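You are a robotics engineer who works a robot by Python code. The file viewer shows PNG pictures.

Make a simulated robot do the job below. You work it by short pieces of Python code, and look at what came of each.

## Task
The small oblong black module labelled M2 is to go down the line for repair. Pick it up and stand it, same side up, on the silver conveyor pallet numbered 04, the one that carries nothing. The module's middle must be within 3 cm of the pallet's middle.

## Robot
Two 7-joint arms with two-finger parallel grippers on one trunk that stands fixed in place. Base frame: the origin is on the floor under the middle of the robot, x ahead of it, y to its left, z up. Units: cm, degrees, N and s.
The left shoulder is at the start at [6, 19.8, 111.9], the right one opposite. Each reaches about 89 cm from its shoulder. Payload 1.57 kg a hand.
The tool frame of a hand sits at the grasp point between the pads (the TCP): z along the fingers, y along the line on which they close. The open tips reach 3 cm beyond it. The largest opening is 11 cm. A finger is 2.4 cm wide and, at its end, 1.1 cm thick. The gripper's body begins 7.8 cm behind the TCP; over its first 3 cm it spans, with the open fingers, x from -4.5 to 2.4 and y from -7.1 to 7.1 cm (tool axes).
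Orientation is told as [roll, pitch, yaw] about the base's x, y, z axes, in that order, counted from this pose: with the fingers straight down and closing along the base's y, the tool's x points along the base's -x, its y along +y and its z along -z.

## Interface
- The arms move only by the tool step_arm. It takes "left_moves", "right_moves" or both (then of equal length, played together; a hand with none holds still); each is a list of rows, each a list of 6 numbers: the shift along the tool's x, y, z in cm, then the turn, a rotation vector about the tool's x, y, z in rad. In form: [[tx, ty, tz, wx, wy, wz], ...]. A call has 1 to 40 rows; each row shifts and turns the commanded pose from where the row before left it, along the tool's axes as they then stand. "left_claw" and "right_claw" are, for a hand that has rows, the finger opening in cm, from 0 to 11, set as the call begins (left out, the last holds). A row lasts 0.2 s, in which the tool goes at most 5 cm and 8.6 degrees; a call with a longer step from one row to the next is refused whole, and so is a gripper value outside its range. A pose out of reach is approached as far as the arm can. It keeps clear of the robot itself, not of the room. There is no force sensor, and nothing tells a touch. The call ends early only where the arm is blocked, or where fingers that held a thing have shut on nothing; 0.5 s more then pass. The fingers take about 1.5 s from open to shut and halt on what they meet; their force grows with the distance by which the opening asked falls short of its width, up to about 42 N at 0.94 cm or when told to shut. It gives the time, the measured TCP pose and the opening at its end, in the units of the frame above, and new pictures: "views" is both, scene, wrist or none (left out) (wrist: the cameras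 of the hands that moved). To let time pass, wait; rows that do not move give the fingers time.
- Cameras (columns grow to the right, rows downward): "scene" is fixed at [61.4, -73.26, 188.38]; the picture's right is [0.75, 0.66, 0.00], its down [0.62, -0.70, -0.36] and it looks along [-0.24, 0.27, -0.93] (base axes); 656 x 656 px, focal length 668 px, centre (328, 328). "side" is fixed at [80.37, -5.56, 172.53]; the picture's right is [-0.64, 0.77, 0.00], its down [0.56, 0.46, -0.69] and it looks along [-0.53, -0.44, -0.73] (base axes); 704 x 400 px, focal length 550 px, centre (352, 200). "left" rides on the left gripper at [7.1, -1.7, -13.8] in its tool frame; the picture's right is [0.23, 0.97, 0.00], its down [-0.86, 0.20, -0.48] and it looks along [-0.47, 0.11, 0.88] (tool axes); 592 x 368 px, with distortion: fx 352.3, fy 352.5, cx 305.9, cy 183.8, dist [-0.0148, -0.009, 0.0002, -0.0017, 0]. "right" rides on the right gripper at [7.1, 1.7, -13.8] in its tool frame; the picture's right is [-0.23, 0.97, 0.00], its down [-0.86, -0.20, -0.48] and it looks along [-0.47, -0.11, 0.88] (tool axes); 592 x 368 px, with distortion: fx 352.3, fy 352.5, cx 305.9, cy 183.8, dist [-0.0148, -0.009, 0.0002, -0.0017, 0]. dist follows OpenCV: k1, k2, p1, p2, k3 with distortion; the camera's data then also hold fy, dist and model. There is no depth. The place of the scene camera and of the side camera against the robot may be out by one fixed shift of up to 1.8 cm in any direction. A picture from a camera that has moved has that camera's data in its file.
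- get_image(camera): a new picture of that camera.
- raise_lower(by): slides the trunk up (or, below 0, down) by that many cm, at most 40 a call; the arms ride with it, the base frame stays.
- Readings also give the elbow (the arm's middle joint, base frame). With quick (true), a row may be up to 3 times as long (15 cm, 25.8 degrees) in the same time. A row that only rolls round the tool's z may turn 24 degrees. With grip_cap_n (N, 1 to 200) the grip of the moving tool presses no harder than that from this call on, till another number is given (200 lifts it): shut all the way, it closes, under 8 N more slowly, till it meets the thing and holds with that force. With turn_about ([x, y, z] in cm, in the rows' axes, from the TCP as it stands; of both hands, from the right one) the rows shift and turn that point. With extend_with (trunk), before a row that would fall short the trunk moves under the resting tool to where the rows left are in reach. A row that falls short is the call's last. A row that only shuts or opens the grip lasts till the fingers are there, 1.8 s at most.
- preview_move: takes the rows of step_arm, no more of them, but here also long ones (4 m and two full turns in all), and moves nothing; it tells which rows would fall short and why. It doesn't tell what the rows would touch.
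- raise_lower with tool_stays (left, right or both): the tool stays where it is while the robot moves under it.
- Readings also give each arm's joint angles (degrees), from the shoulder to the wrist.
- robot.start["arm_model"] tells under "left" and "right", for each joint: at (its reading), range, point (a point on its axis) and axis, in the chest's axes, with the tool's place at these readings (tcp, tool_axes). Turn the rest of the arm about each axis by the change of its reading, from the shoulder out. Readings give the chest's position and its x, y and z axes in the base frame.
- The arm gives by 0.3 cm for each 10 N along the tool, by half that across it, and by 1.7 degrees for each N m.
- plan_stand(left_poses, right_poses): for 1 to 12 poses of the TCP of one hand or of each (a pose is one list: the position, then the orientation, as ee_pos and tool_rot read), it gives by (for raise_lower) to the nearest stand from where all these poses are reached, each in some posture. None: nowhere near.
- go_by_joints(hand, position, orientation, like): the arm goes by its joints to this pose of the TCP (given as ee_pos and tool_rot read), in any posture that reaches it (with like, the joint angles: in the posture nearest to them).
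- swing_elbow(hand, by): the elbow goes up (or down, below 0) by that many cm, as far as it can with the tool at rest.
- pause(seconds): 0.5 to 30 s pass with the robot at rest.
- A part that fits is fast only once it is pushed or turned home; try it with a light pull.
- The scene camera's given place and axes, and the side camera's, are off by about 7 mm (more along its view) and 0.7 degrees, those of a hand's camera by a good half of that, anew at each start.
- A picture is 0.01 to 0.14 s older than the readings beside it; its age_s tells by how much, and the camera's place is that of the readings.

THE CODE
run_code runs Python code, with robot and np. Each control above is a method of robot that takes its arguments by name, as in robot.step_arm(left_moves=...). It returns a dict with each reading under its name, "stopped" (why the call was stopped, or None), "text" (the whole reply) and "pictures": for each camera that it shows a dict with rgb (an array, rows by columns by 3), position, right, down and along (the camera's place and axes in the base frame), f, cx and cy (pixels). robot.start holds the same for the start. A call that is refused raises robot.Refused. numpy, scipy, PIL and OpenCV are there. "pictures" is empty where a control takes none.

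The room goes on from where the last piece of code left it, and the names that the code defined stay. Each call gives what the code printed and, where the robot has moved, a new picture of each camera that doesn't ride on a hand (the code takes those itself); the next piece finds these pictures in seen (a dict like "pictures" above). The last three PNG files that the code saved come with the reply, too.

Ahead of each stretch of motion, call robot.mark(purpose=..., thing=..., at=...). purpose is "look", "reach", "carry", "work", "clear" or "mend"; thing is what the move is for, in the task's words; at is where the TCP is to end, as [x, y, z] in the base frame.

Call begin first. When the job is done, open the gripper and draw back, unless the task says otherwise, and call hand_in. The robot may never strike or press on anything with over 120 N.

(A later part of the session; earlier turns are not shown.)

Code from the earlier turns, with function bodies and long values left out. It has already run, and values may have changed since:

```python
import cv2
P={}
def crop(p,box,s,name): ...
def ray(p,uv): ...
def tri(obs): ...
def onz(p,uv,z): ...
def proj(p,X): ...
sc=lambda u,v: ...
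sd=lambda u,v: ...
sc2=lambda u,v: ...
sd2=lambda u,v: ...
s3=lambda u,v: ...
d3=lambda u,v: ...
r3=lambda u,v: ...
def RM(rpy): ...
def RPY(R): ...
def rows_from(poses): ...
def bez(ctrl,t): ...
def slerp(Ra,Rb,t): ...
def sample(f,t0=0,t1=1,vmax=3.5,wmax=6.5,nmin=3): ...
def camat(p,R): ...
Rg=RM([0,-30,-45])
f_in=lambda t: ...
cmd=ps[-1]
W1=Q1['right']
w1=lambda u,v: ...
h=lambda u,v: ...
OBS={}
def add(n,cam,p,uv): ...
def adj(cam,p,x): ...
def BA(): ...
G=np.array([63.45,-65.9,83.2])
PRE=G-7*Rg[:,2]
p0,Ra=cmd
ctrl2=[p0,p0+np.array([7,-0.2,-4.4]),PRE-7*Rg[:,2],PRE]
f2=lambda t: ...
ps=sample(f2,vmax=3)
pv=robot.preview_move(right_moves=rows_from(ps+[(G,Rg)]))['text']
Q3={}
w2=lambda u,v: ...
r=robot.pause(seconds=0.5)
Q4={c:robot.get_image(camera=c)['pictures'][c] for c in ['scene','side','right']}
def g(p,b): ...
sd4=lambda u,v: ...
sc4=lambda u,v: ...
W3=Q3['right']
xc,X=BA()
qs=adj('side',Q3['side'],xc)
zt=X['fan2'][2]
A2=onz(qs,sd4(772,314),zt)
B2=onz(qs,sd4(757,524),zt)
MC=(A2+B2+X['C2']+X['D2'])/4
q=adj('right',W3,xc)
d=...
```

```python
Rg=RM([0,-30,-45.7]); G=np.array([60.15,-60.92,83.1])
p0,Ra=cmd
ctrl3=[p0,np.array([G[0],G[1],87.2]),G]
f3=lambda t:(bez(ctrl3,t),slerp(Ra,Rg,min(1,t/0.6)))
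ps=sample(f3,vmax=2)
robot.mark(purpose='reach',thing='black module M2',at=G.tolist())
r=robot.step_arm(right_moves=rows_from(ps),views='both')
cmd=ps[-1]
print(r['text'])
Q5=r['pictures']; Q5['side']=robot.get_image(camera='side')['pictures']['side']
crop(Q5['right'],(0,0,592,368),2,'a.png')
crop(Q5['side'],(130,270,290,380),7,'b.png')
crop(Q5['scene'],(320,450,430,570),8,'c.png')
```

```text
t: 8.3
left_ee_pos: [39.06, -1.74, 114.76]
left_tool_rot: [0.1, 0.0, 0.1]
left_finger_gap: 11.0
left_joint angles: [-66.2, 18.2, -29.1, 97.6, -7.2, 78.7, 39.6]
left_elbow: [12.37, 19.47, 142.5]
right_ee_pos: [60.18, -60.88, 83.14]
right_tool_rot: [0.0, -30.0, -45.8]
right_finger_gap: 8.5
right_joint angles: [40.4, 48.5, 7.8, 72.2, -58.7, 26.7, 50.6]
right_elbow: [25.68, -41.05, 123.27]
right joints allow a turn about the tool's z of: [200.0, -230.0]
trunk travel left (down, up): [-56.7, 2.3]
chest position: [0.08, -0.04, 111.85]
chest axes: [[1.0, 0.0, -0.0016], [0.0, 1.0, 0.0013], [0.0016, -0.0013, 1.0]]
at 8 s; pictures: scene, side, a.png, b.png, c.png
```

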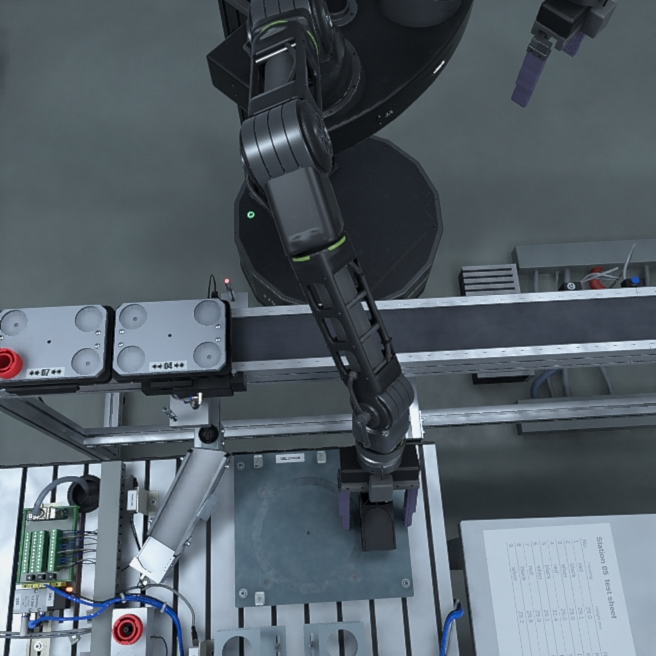

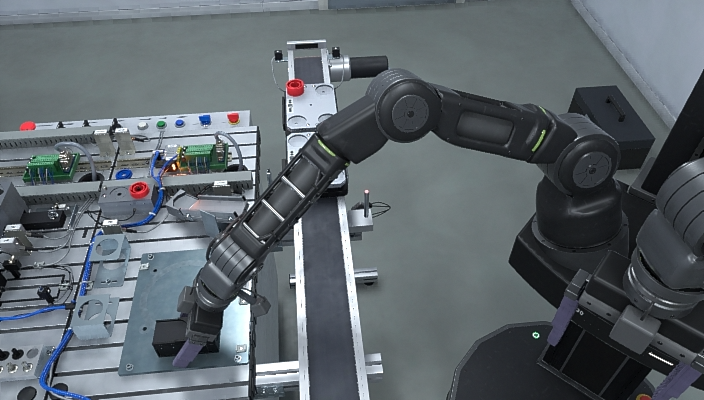

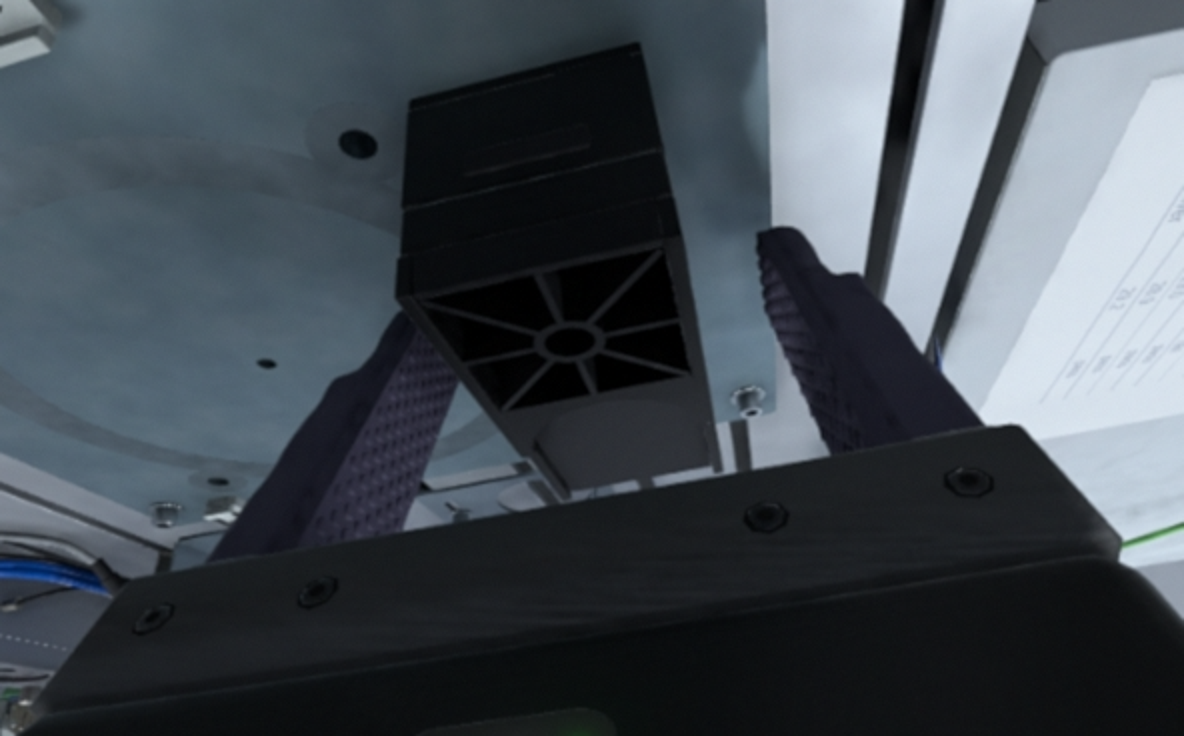

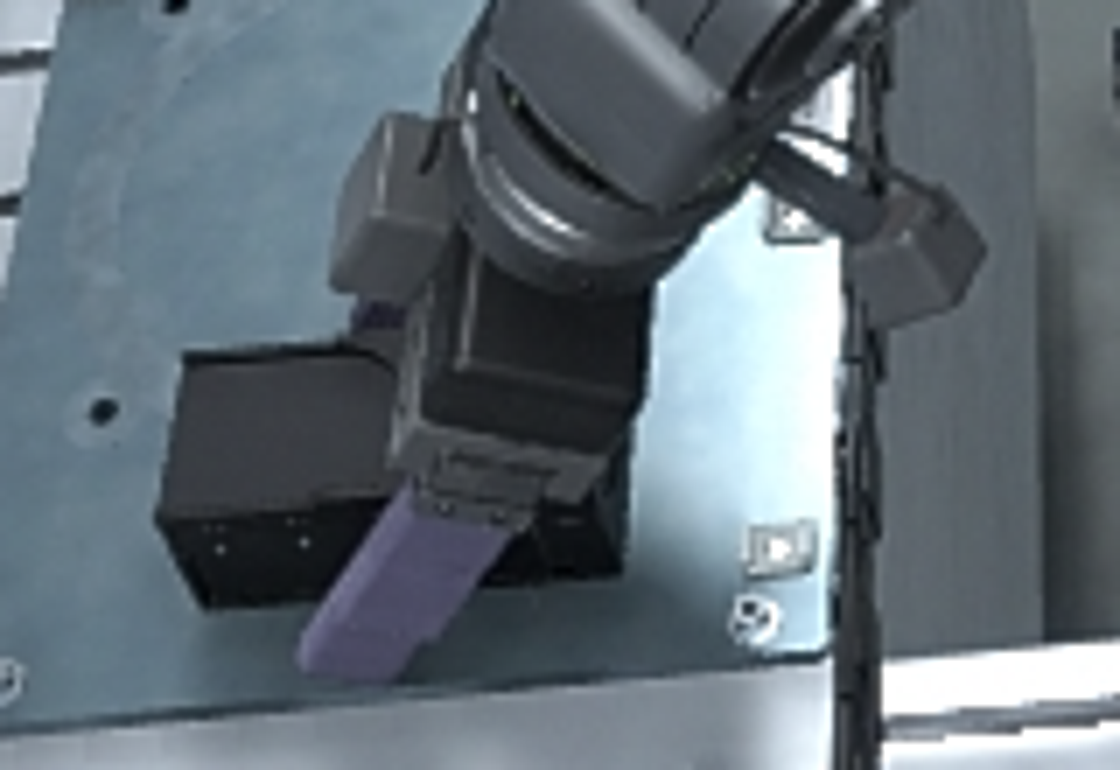

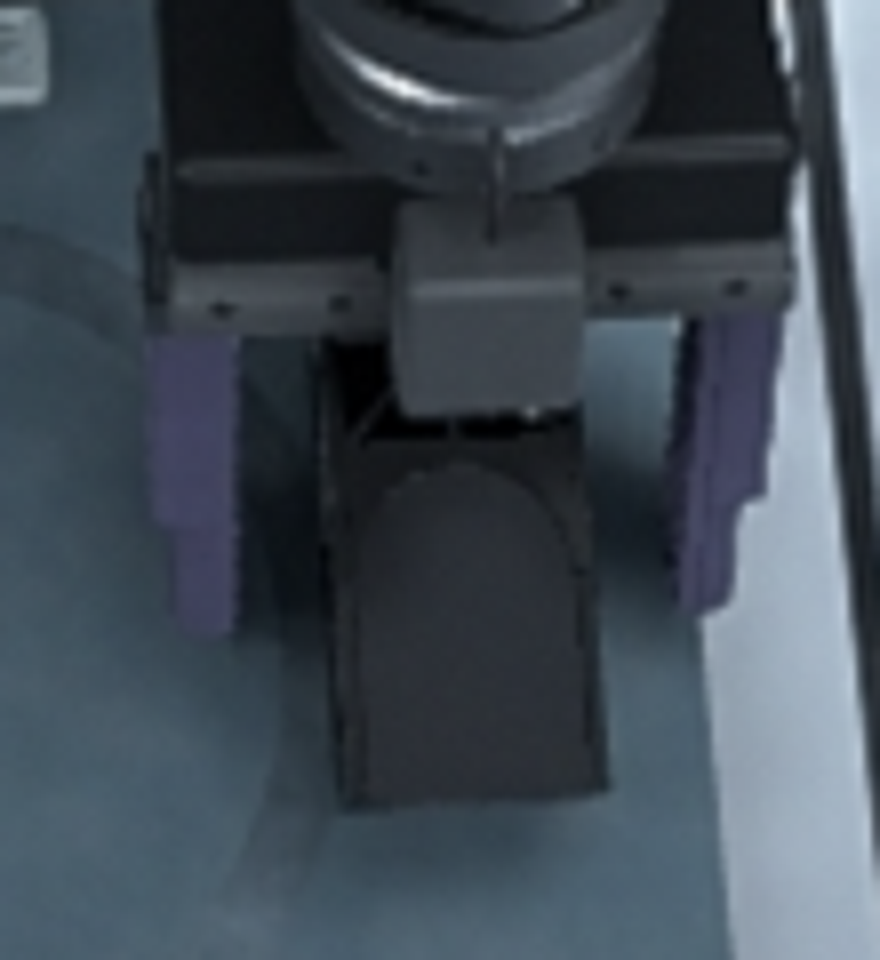

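```python
robot.mark(purpose='reach',thing='black module M2',at=G.tolist())
r=robot.step_arm(right_moves=[[0,0,0,0,0,0]],right_claw=0,grip_cap_n=30,views='both')
print(r['text']); GR=r
Q6=r['pictures']
crop(Q6['right'],(0,0,592,368),2,'a.png')
W5=Q5['right']
add('h1','right',W5,h(358,144));add('centre','right',W5,h(267,363));add('h3','right',W5,h(219,482));add('fan2','right',W5,h(570,342));add('C2','right',W5,h(722,471))
xc,X=BA()
for n in ['centre','h1','h4','fan2','Pc','Ps1','Ps3']: print(n,X[n].round(2))
Rp=RM([0,-30,-135])
off=Rg.T@(np.array([60.4,-61.15,X['h1'][2]])-np.array(r['right_ee_pos']))
PL=X['Pc']-Rp@off; print('place',PL)
UP=PL+[0,0,3.5]
ctrl4=[G,G+[0,0,20],G+[-2,0,31],UP+[16,0,7],UP+[0,0,7],UP]
def sm(t,a,b):
    u=np.clip((t-a)/(b-a),0,1); return u*u*(3-2*u)
f4=lambda t:(bez(ctrl4,t),RM([0,-30,-45.7+(-135+45.7)*sm(t,0.12,0.97)]))
ps4=sample(f4,vmax=3.5,wmax=6)
box=[Rg.T@(np.array([60.4,-61.15,79.15])+a*np.array([.698,-.716,0])+b*np.array([.716,.698,0])-G) for a in(-5.5,5.5) for b in (-2.5,2.5)]
for p,R in ps4:
    B=[p+R@b for b in box]; c=p+R@[7.1,1.7,-13.8]
    print(p.round(1),RPY(R).round(0),'box dist to conveyor axis',round(min((b[0]-b[1]-85.3)/2**.5 for b in B),1),'z',round(B[0][2],1),'cam',round((c[0]-c[1]-85.3)/2**.5,1),round(c[2],1))
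print(len(ps4),robot.preview_move(right_moves=rows_from(ps4+[(PL,Rp),(PL-6*Rp[:,2]+[0,0,8],Rp)]))['text'])
```

```text
t: 10.9
left_ee_pos: [39.06, -1.75, 114.76]
left_tool_rot: [0.1, 0.0, 0.1]
left_finger_gap: 11.0
left_joint angles: [-66.2, 18.2, -29.1, 97.6, -7.3, 78.7, 39.6]
left_elbow: [12.37, 19.47, 142.5]
right_ee_pos: [60.16, -60.62, 83.23]
right_tool_rot: [0.1, -29.8, -45.8]
right_finger_gap: 4.87
right_joint angles: [40.4, 48.4, 7.8, 72.3, -58.5, 26.8, 50.5]
right_elbow: [25.64, -40.91, 122.95]
right joints allow a turn about the tool's z of: [200.0, -230.0]
trunk travel left (down, up): [-56.7, 2.3]
chest position: [0.09, -0.05, 111.85]
chest axes: [[1.0, 0.0, -0.0017], [0.0, 1.0, 0.0014], [0.0017, -0.0014, 1.0]]
cost 15.298308877830348 [-0.05 -0.21 -0.67 -0.26 -0.23 -0.22 -0.12  0.28  0.46 -0.25  0.04  0.
  0.2  -0.09 -0.73 -0.05  0.06 -0.47  0.08  0.05 -0.14]
centre [ 54.22 -70.22  79.08]
h1 [ 54.16 -60.59  79.06]
h4 [ 63.92 -70.27  78.99]
fan2 [ 58.1  -58.87  84.31]
Pc [ 21.49 -63.78  96.9 ]
Ps1 [ 15.78 -68.11  96.89]
Ps3 [ 25.75 -58.08  96.92]
place [ 22.01349903 -63.53678887 101.06837547]
[ 60.2 -60.9  83.1] [  0. -30. -46.] box dist to conveyor axis 20.1 z 79.2 cam 12.3 91.5
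[ 60.1 -60.9  84.2] [  0. -30. -46.] box dist to conveyor axis 20.1 z 80.3 cam 12.3 92.6
[ 60.1 -60.9  86.5] [  0. -30. -46.] box dist to conveyor axis 20.1 z 82.5 cam 12.2 94.9
[ 60.  -60.9  89.9] [  0. -30. -46.] box dist to conveyor axis 20.0 z 85.9 cam 12.2 98.3
[ 59.7 -61.   93.2] [  0. -30. -46.] box dist to conveyor axis 19.8 z 89.3 cam 12.0 101.6
[ 59.1 -61.   96.6] [  0. -30. -46.] box dist to conveyor axis 19.4 z 92.6 cam 11.6 105.0
[ 58.2 -61.1  99.8] [ -0. -30. -48.] box dist to conveyor axis 18.7 z 95.9 cam 11.1 108.2
[ 56.7 -61.2 102.8] [  0. -30. -53.] box dist to conveyor axis 17.6 z 98.9 cam 10.3 111.2
[ 54.7 -61.4 105.3] [  0. -30. -58.] box dist to conveyor axis 16.2 z 101.4 cam 9.5 113.7
[ 52.6 -61.6 107. ] [  0. -30. -64.] box dist to conveyor axis 14.8 z 103.1 cam 8.7 115.4
[ 50.5 -61.8 108.2] [  0. -30. -70.] box dist to conveyor axis 13.4 z 104.3 cam 8.0 116.6
[ 48.4 -62.  109.1] [ -0. -30. -76.] box dist to conveyor axis 12.0 z 105.2 cam 7.4 117.5
[ 46.2 -62.2 109.8] [ -0. -30. -81.] box dist to conveyor axis 10.7 z 105.8 cam 6.8 118.2
[ 43.9 -62.3 110.2] [ -0. -30. -87.] box dist to conveyor axis 9.4 z 106.3 cam 6.3 118.6
[ 41.6 -62.5 110.5] [  0. -30. -93.] box dist to conveyor axis 8.0 z 106.6 cam 5.9 118.9
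[ 39.3 -62.7 110.7] [  0. -30. -99.] box dist to conveyor axis 6.7 z 106.7 cam 5.4 119.1
[ 36.8 -62.9 110.7] [   0.  -30. -105.] box dist to conveyor axis 5.4 z 106.7 cam 5.0 119.1
[ 34.4 -63.  110.6] [  -0.  -30. -110.] box dist to conveyor axis 4.1 z 106.6 cam 4.7 119.0
[ 31.8 -63.2 110.3] [   0.  -30. -116.] box dist to conveyor axis 2.8 z 106.3 cam 4.2 118.7
[ 29.2 -63.3 109.8] [   0.  -30. -122.] box dist to conveyor axis 1.5 z 105.9 cam 3.8 118.2
[ 26.4 -63.4 109. ] [   0.  -30. -128.] box dist to conveyor axis 0.1 z 105.1 cam 3.2 117.4
[ 23.5 -63.5 107.5] [   0.  -30. -133.] box dist to conveyor axis -1.4 z 103.5 cam 2.5 115.9
[ 22.2 -63.5 105.7] [   0.  -30. -135.] box dist to conveyor axis -2.2 z 101.7 cam 2.0 114.1
[ 22.  -63.5 104.6] [  -0.  -30. -135.] box dist to conveyor axis -2.3 z 100.6 cam 1.9 113.0
24 every row is in reach
at 11 s; pictures: scene, side, a.png
```

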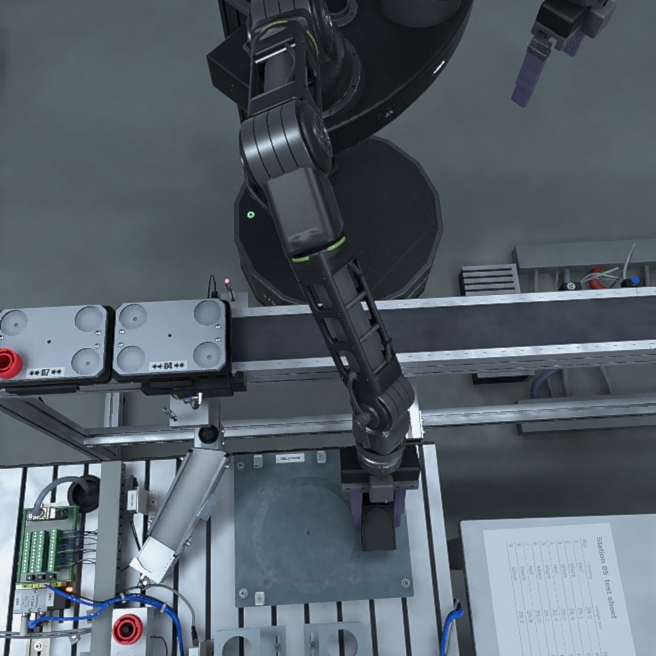

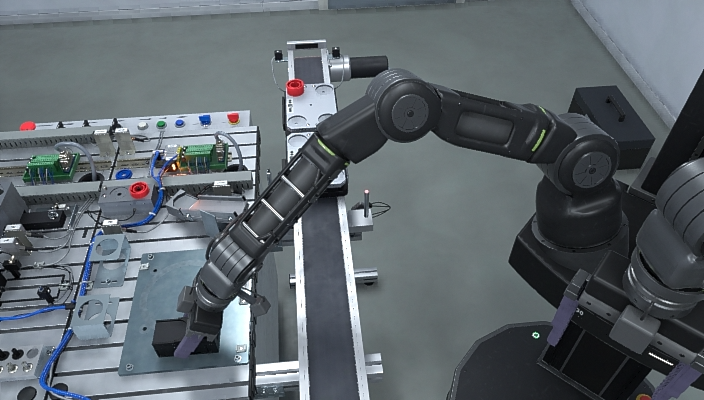

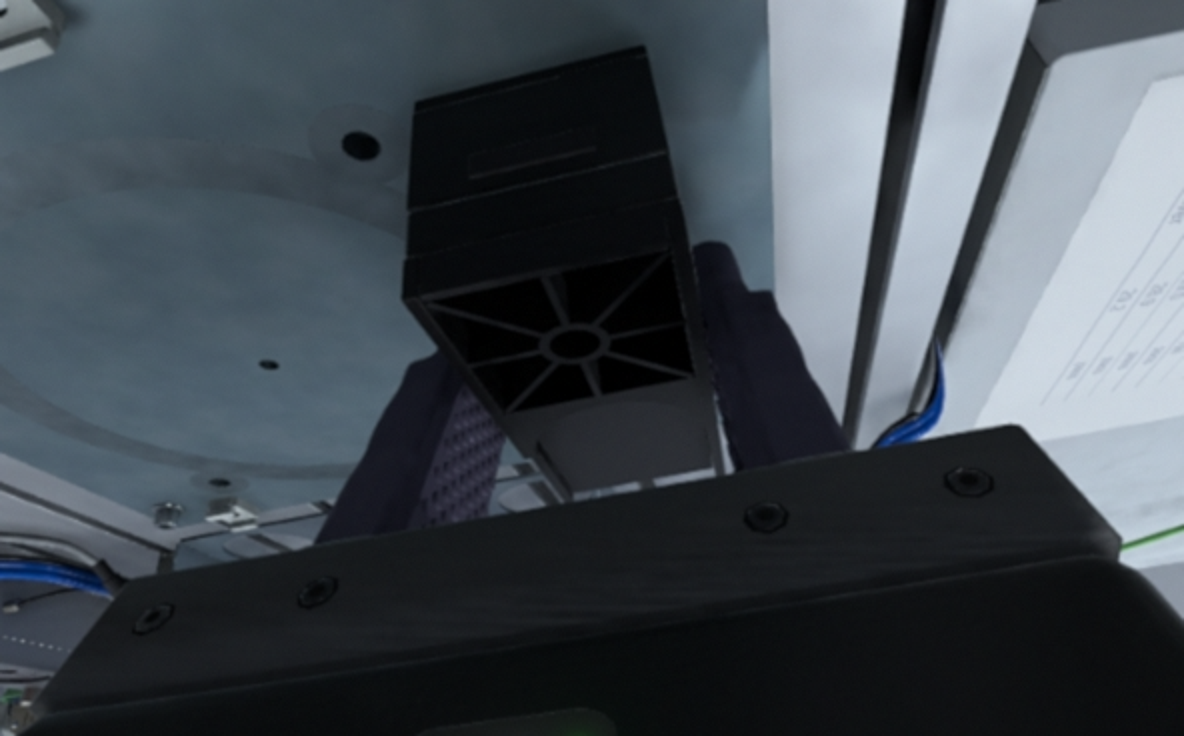

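```python
PL=np.array([21.85,-63.45,101.0]); UP=PL+[0,0,2.5]
ctrl4=[G,G+[0,0,18],G+[-2,0,28],UP+[16,0,5.5],UP+[0,0,6],UP]
ps4=sample(f4,vmax=3.5,wmax=6)
robot.mark(purpose='carry',thing='black module M2 to pallet 04',at=PL.tolist())
r=robot.step_arm(right_moves=rows_from(ps4),views='both')
cmd=ps4[-1]
print(r['stopped'],r['text']); CR=r
Q7={c:robot.get_image(camera=c)['pictures'][c] for c in ['scene','side','right']}
crop(Q7['right'],(0,0,592,368),2,'a.png')
crop(Q7['side'],(260,80,390,220),7,'b.png')
crop(Q7['scene'],(90,260,270,420),6,'c.png')
```

```text
None t: 15.8
left_ee_pos: [39.05, -1.75, 114.76]
left_tool_rot: [0.1, 0.0, 0.0]
left_finger_gap: 11.0
left_joint angles: [-66.1, 18.4, -29.2, 97.6, -7.2, 78.7, 39.5]
left_elbow: [12.89, 19.12, 142.28]
right_ee_pos: [21.73, -63.07, 103.74]
right_tool_rot: [-0.1, -29.7, -134.8]
right_finger_gap: 4.87
right_joint angles: [43.4, 0.7, -5.9, 107.0, -48.9, 63.5, 109.2]
right_elbow: [8.37, -33.11, 139.85]
right joints allow a turn about the tool's z of: [60.0, -280.0]
trunk travel left (down, up): [-56.7, 2.3]
chest position: [0.05, -0.12, 111.94]
chest axes: [[1.0, 0.0, -0.0009], [0.0, 1.0, 0.0013], [0.0009, -0.0013, 1.0]]
at 16 s; pictures: scene, side, a.png, b.png, c.png
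```

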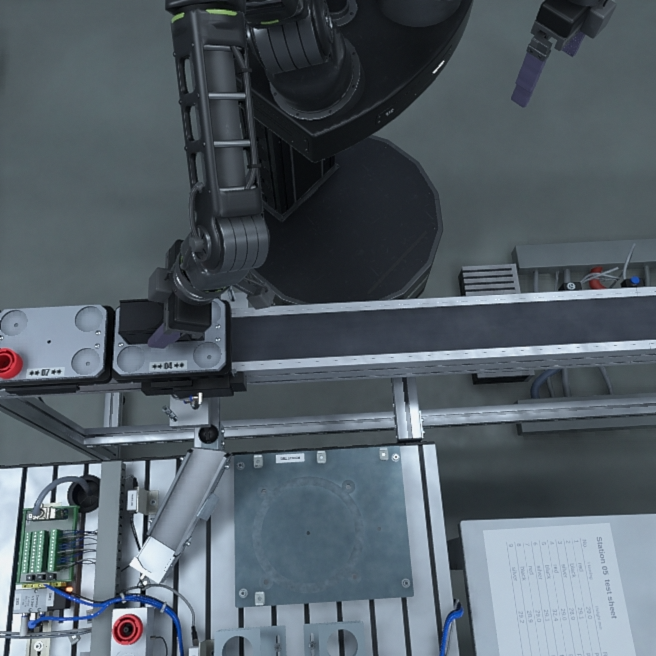

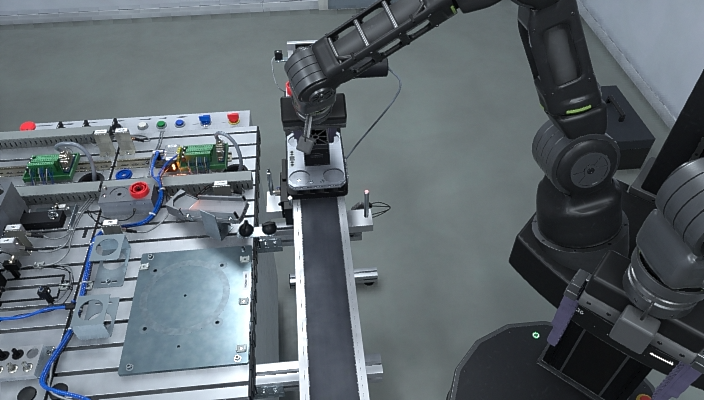

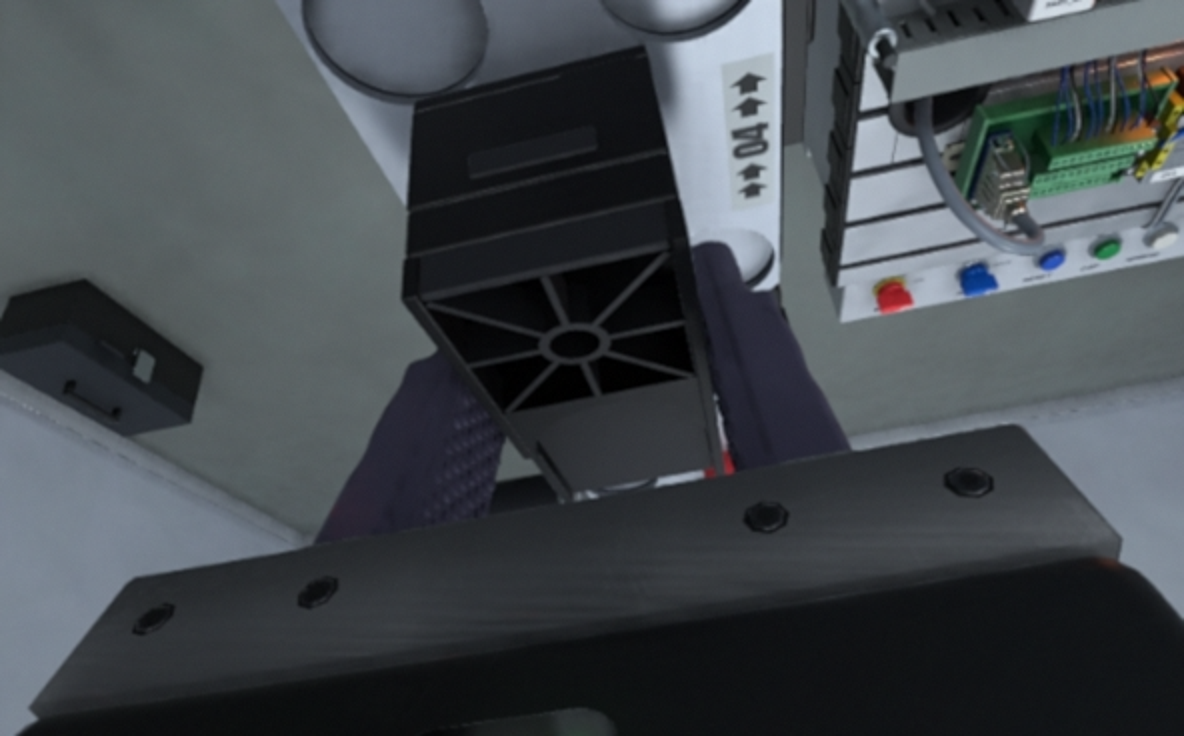

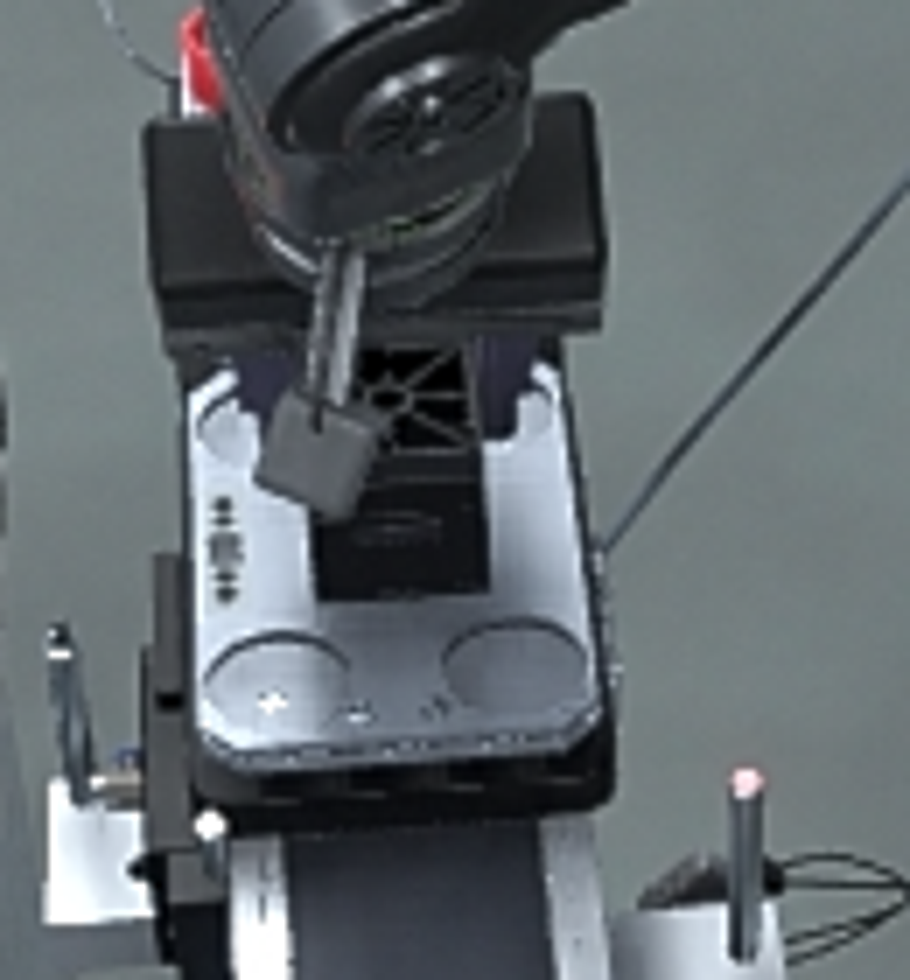

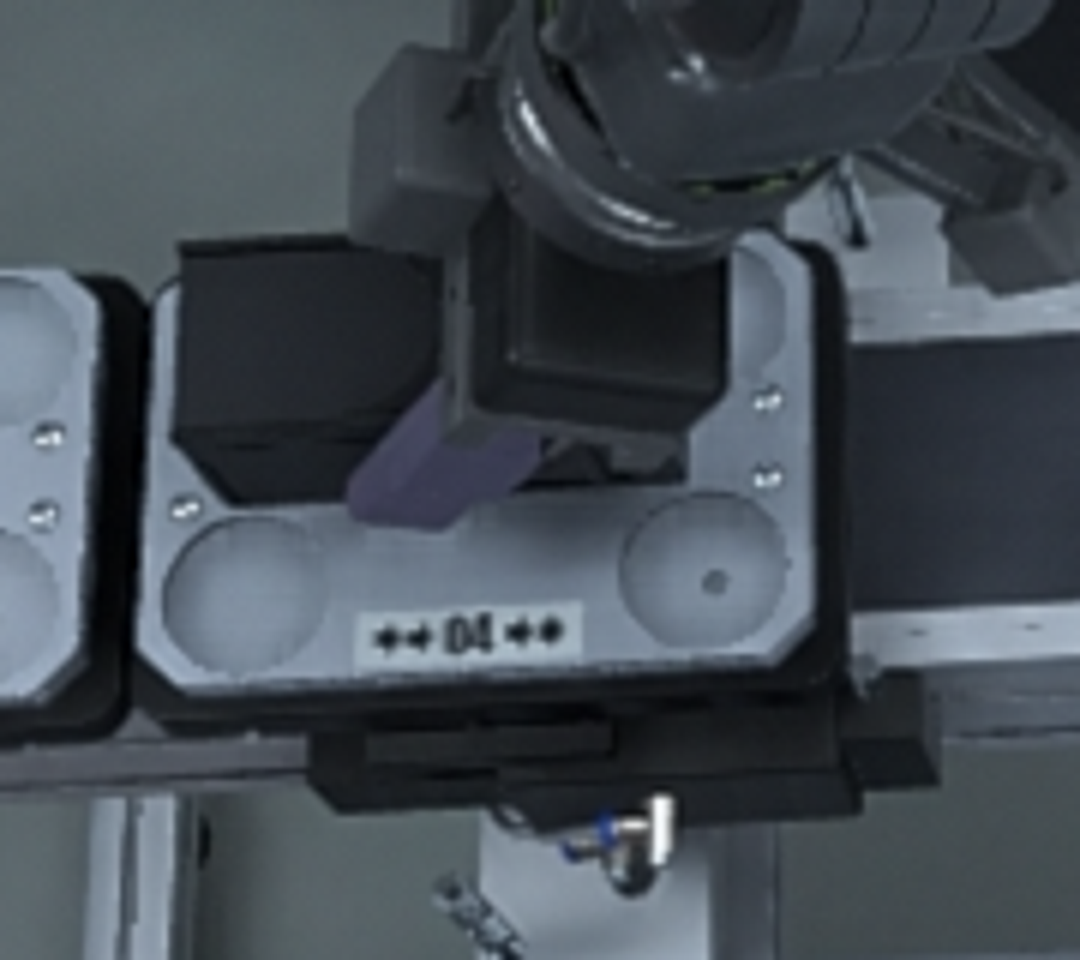

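```python
d7=lambda u,v:(260+u/7,80+v/7)
W7=Q7['right']
add('Mb','scene',Q7['scene'],s3(689,482));add('Mb','side',Q7['side'],d7(316,601));add('Mb','right',W7,h(644,46))
add('Mb2','side',Q7['side'],d7(491,593));add('Mb2','right',W7,h(414,102))
add('Mfan','side',Q7['side'],d7(389,398));add('Mfan','right',W7,h(574,343))
add('L04','scene',Q7['scene'],s3(470,634));add('L04','side',Q7['side'],d7(225,549));add('L04','right',W7,h(751,141));add('L04','right',P['right'],r3(439,655))
add('Lc','scene',Q7['scene'],s3(581,601));add('Lc','right',W7,h(722,64));add('Lc','right',P['right'],r3(544,682))
xc,X=BA()
for n in ['Mb','Mb2','Mfan','L04','Lc','Pc','Ps3','Ps4','h1','centre']: print(n,X[n].round(2))
print('fixed only',tri([(p,uv) for c,p,uv in OBS['Mb'][:2]]),tri([(p,uv) for c,p,uv in OBS['Ps4'][:2]]))
far=onz(adj('scene',Q7['scene'],xc),s3(231,505),X['Mb'][2]); print(far,'module middle',(far+X['Mb2'])/2)
```

```text
cost 17.43991370285725 [-0.13 -0.25 -0.73 -0.29 -0.06 -0.21 -0.13  0.38  0.33 -0.28  0.03  0.1
  0.37 -0.01 -0.76 -0.08  0.   -0.43 -0.    0.03 -0.12]
Mb [ 27.03 -61.17  99.92]
Mb2 [ 23.59 -57.79  99.83]
Mfan [ 23.57 -61.2  104.85]
L04 [ 24.82 -67.03  96.97]
Lc [ 26.22 -64.68  96.92]
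Pc [ 21.59 -63.68  96.95]
Ps3 [ 25.86 -57.98  96.97]
Ps4 [ 27.29 -59.42  97.  ]
h1 [ 54.28 -60.51  79.18]
centre [ 54.33 -70.14  79.2 ]
fixed only (array([ 27.48, -60.87, 101.63]), [0.27, 0.27]) (array([ 27.68, -59.12,  98.7 ]), [0.25, 0.25])
[ 19.48 -68.8   99.92] module middle [ 21.53612587 -63.29604271  99.87642292]
at 16 s; pictures: none, as the robot has not moved
```

```python
p0,Ra=cmd
PL=p0+[0.05,-0.3,-2.95]
ps=sample(lambda t:(bez([p0,np.r_[PL[:2],p0[2]-1.2],PL],t),Ra),vmax=1.0)
robot.mark(purpose='carry',thing='black module M2 to pallet 04',at=PL.tolist())
r=robot.step_arm(right_moves=rows_from(ps))
cmd=ps[-1]
print(r['stopped'],r['text'],PL)
Q8={c:robot.get_image(camera=c)['pictures'][c] for c in ['scene','side','right']}
crop(Q8['right'],(0,0,592,368),2,'a.png')
crop(Q8['side'],(260,80,390,220),7,'b.png')
crop(Q8['scene'],(90,260,270,420),6,'c.png')
```

```text
None t: 17.1
left_ee_pos: [39.03, -1.71, 114.77]
left_tool_rot: [0.1, 0.0, 0.1]
left_finger_gap: 11.0
left_joint angles: [-66.1, 18.4, -29.2, 97.6, -7.2, 78.7, 39.5]
left_elbow: [12.89, 19.12, 142.28]
right_ee_pos: [21.94, -63.58, 100.84]
right_tool_rot: [0.1, -29.9, -134.9]
right_finger_gap: 4.87
right_joint angles: [43.9, 4.0, -6.8, 107.6, -50.3, 59.7, 111.6]
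right_elbow: [9.94, -34.35, 139.04]
right joints allow a turn about the tool's z of: [60.0, -280.0]
trunk travel left (down, up): [-56.7, 2.3]
chest position: [0.04, -0.08, 111.95]
chest axes: [[1.0, 0.0, -0.0008], [0.0, 1.0, 0.001], [0.0008, -0.001, 1.0]] [ 21.9  -63.75 100.55]
at 17 s; pictures: scene, side, a.png, b.png, c.png
```

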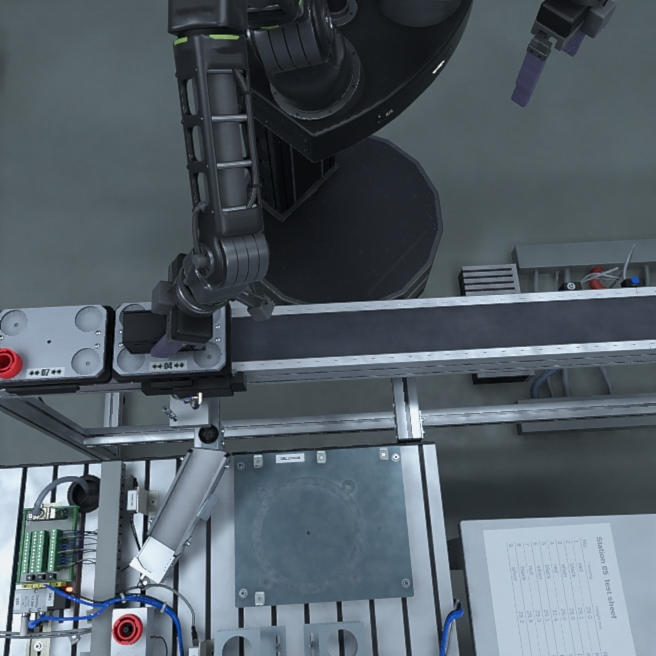

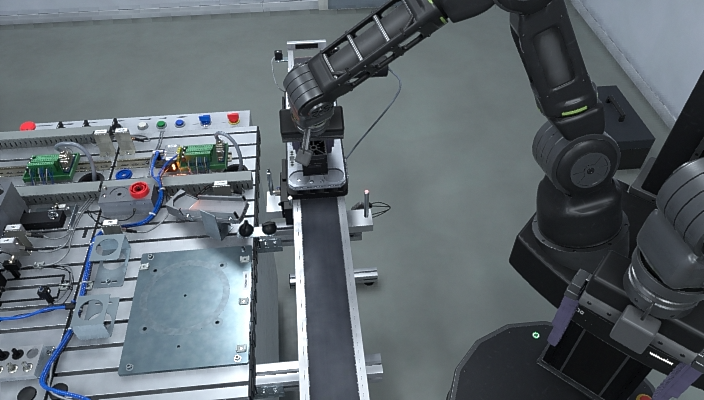

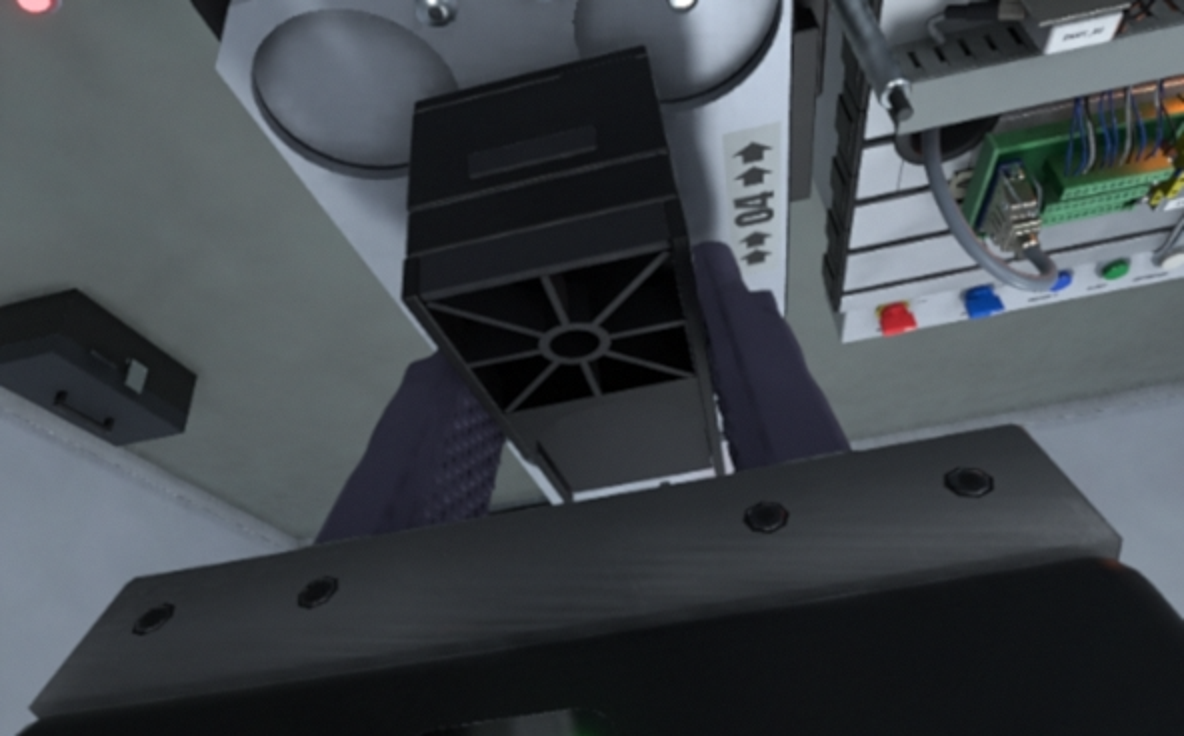

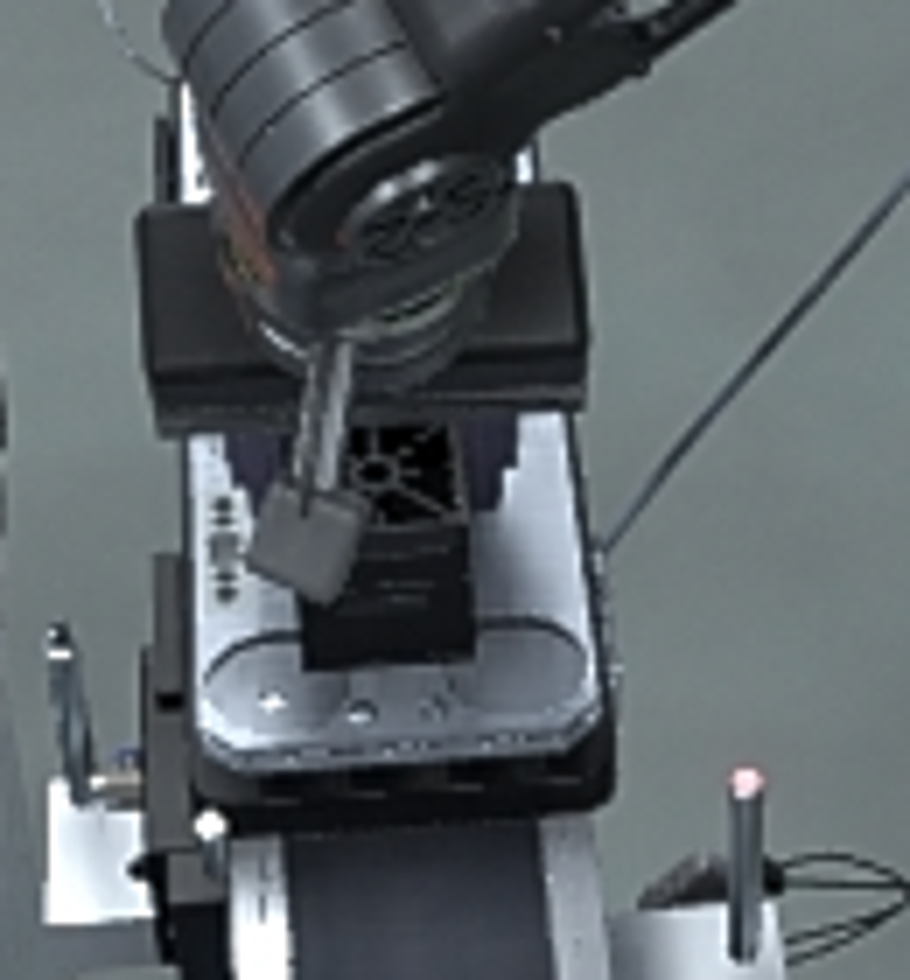

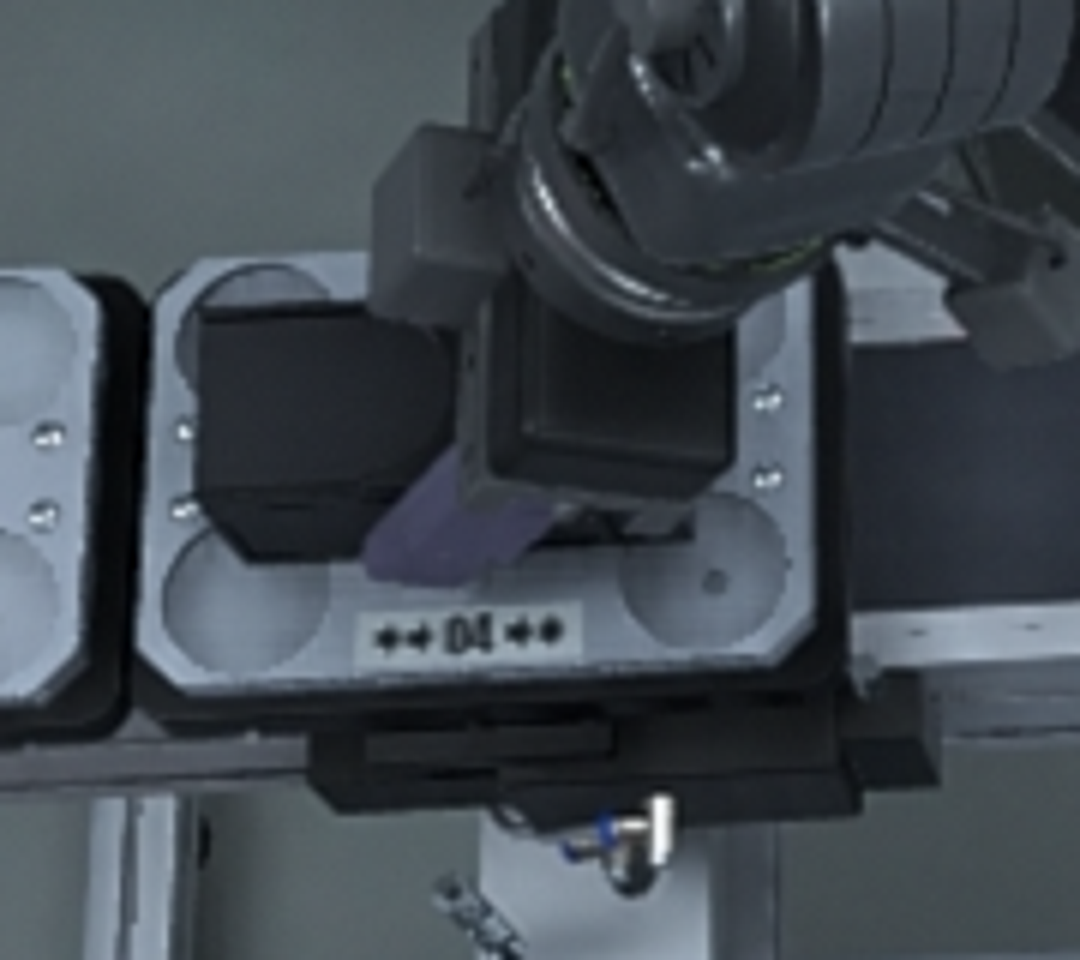

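```python
Xb,res=tri([(adj('scene',Q8['scene'],xc),s3(695,540)),(adj('side',Q8['side'],xc),d7(304,670)),(adj('right',Q8['right'],xc),h(644,46))])
gap=Xb[2]-X['Pc'][2]; print(Xb,res,'gap',gap)
if gap<0.2:
    p0,Ra=cmd
    END=p0-12*Ra[:,2]+[0,0,5]
    ps=sample(lambda t:(bez([p0,p0-7*Ra[:,2],END],t),Ra),vmax=3.5)
    pv=robot.preview_move(right_moves=rows_from(ps))['text']; print(pv)
    if 'every row' in pv:
        robot.mark(purpose='clear',thing='black module M2',at=END.tolist())
        r=robot.step_arm(right_moves=[[0,0,0,0,0,0]],right_claw=8.5); print(r['right_finger_gap'],r['right_ee_pos'])
        if r['right_finger_gap']>7.5:
            r=robot.step_arm(right_moves=rows_from(ps)); cmd=ps[-1]
        print(r['stopped'],r['text'])
        Q9={c:robot.get_image(camera=c)['pictures'][c] for c in ['scene','side','right']}
        crop(Q9['right'],(0,0,592,368),2,'a.png')
        crop(Q9['side'],(260,80,390,220),7,'b.png')
        crop(Q9['scene'],(90,260,270,420),6,'c.png')
```

```text
[ 27.22 -61.76  97.09] [0.02, 0.08, 0.1] gap 0.14493768081347014
every row is in reach
8.46 [21.88, -63.59, 100.63]
None t: 21.3
left_ee_pos: [39.05, -1.76, 114.77]
left_tool_rot: [0.1, 0.0, 0.1]
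left_finger_gap: 11.0
left_joint angles: [-66.1, 18.4, -29.1, 97.5, -7.2, 78.7, 39.5]
left_elbow: [12.89, 19.12, 142.28]
right_ee_pos: [26.04, -59.32, 115.78]
right_tool_rot: [0.0, -29.9, -134.8]
right_finger_gap: 8.46
right_joint angles: [96.4, -7.8, 54.9, 95.0, -39.1, 80.6, 101.2]
right_elbow: [9.49, -28.69, 141.63]
right joints allow a turn about the tool's z of: [90.0, -270.0]
trunk travel left (down, up): [-56.7, 2.3]
chest position: [0.05, -0.1, 111.91]
chest axes: [[1.0, 0.0, -0.0009], [0.0, 1.0, 0.0011], [0.0009, -0.0011, 1.0]]
at 21 s; pictures: scene, side, a.png, b.png, c.png
```

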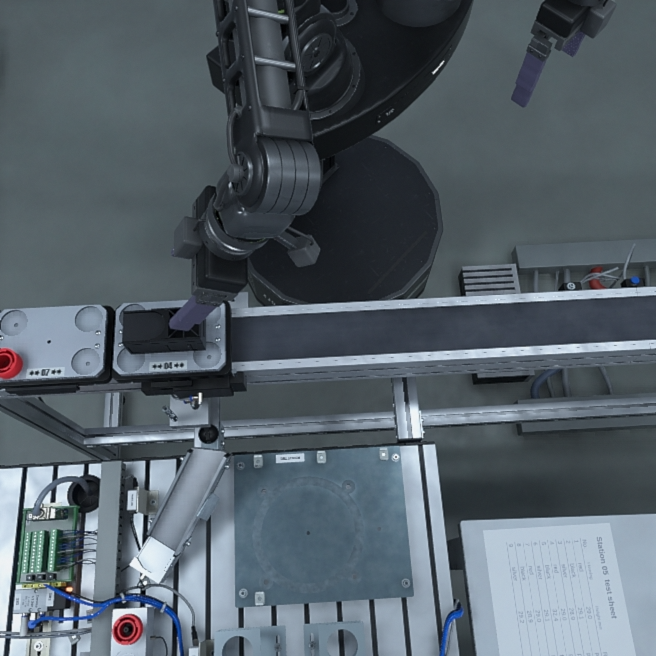

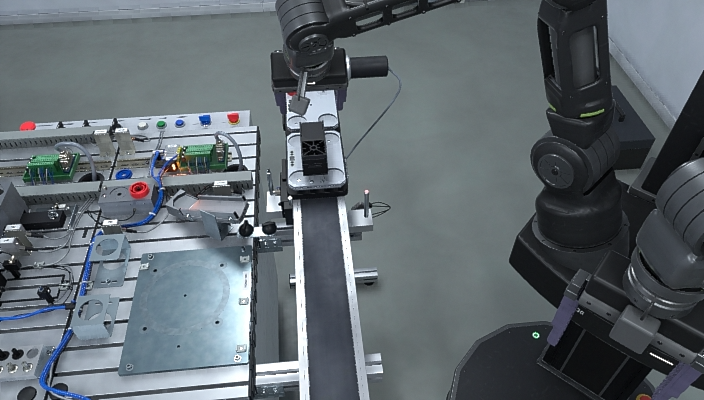

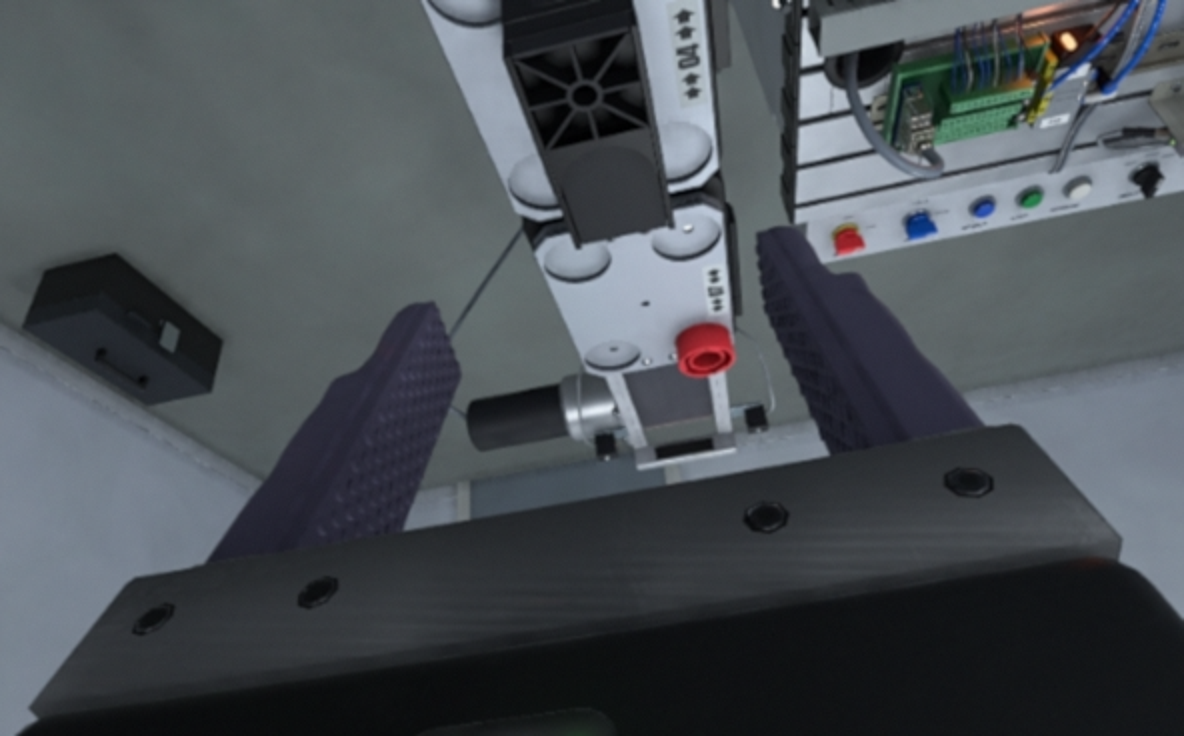

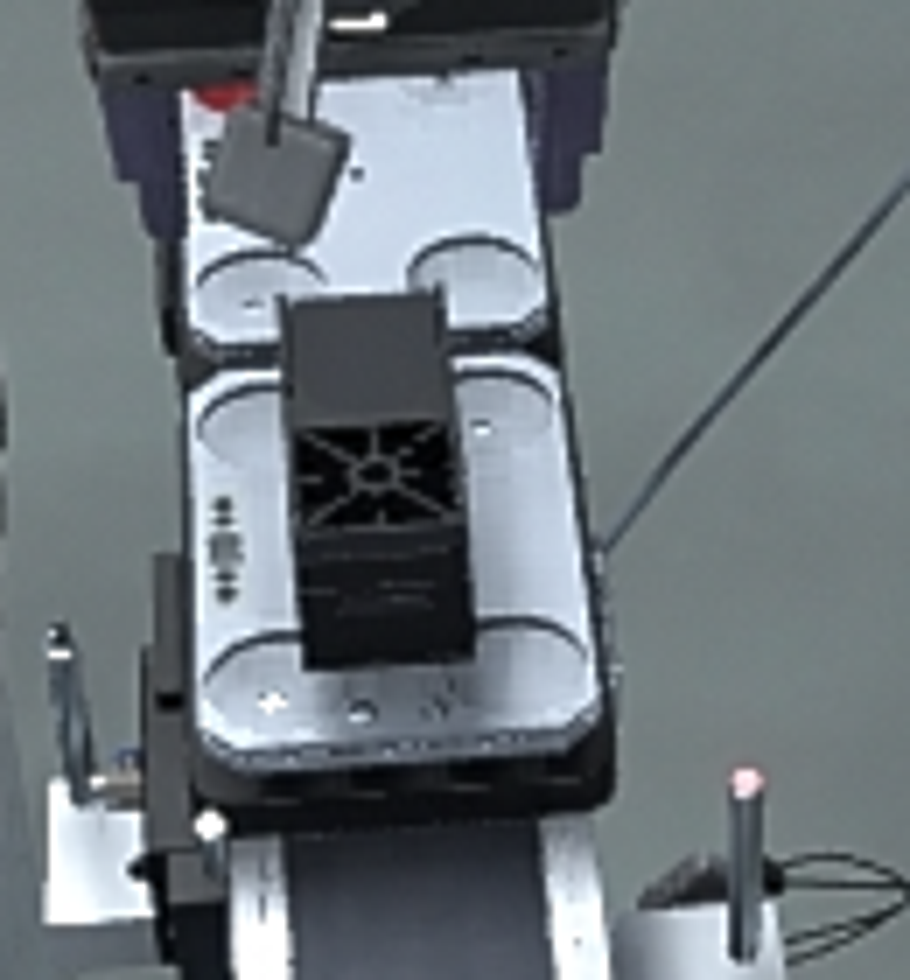

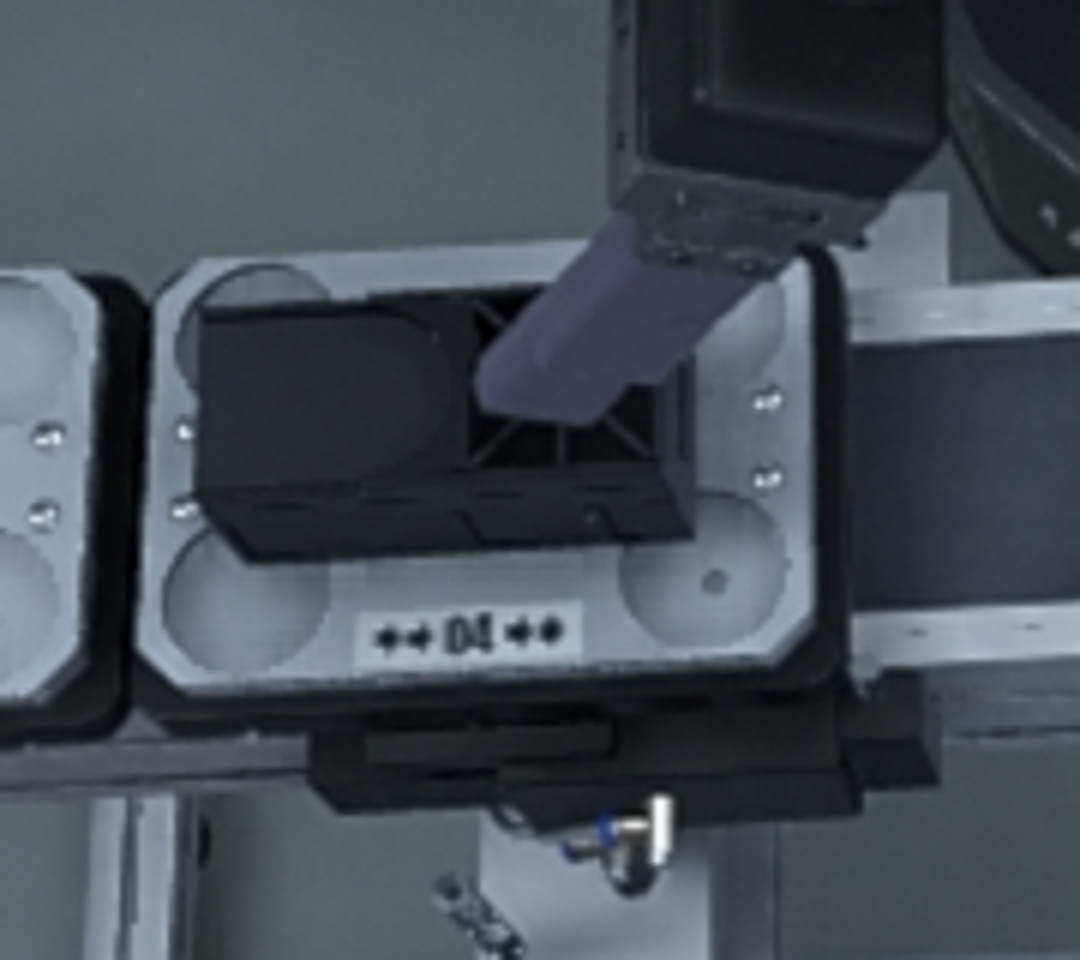

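```python
z=X['Pc'][2]
a=onz(adj('scene',Q9['scene'],xc),s3(249,565),z); b=onz(adj('side',Q9['side'],xc),d7(476,660),z)
m=(a+b)/2; print(m,X['Pc'],np.linalg.norm((m-X['Pc'])[:2]))
n=robot.get_image(camera='right')['pictures']['right']
print(cv2.phaseCorrelate(g(Q9['right'],(250,0,340,125)),g(n,(250,0,340,125))))
```

```text
[ 21.62  -63.895  96.95 ] [ 21.58500705 -63.68147967  96.94506232] 0.21636875559196989
((0.008240132455895832, 0.500694381959164), 0.9992517767164443)
at 21 s; pictures: none, as the robot has not moved
```

Request:
hand_in()

```text
Handed in.
```

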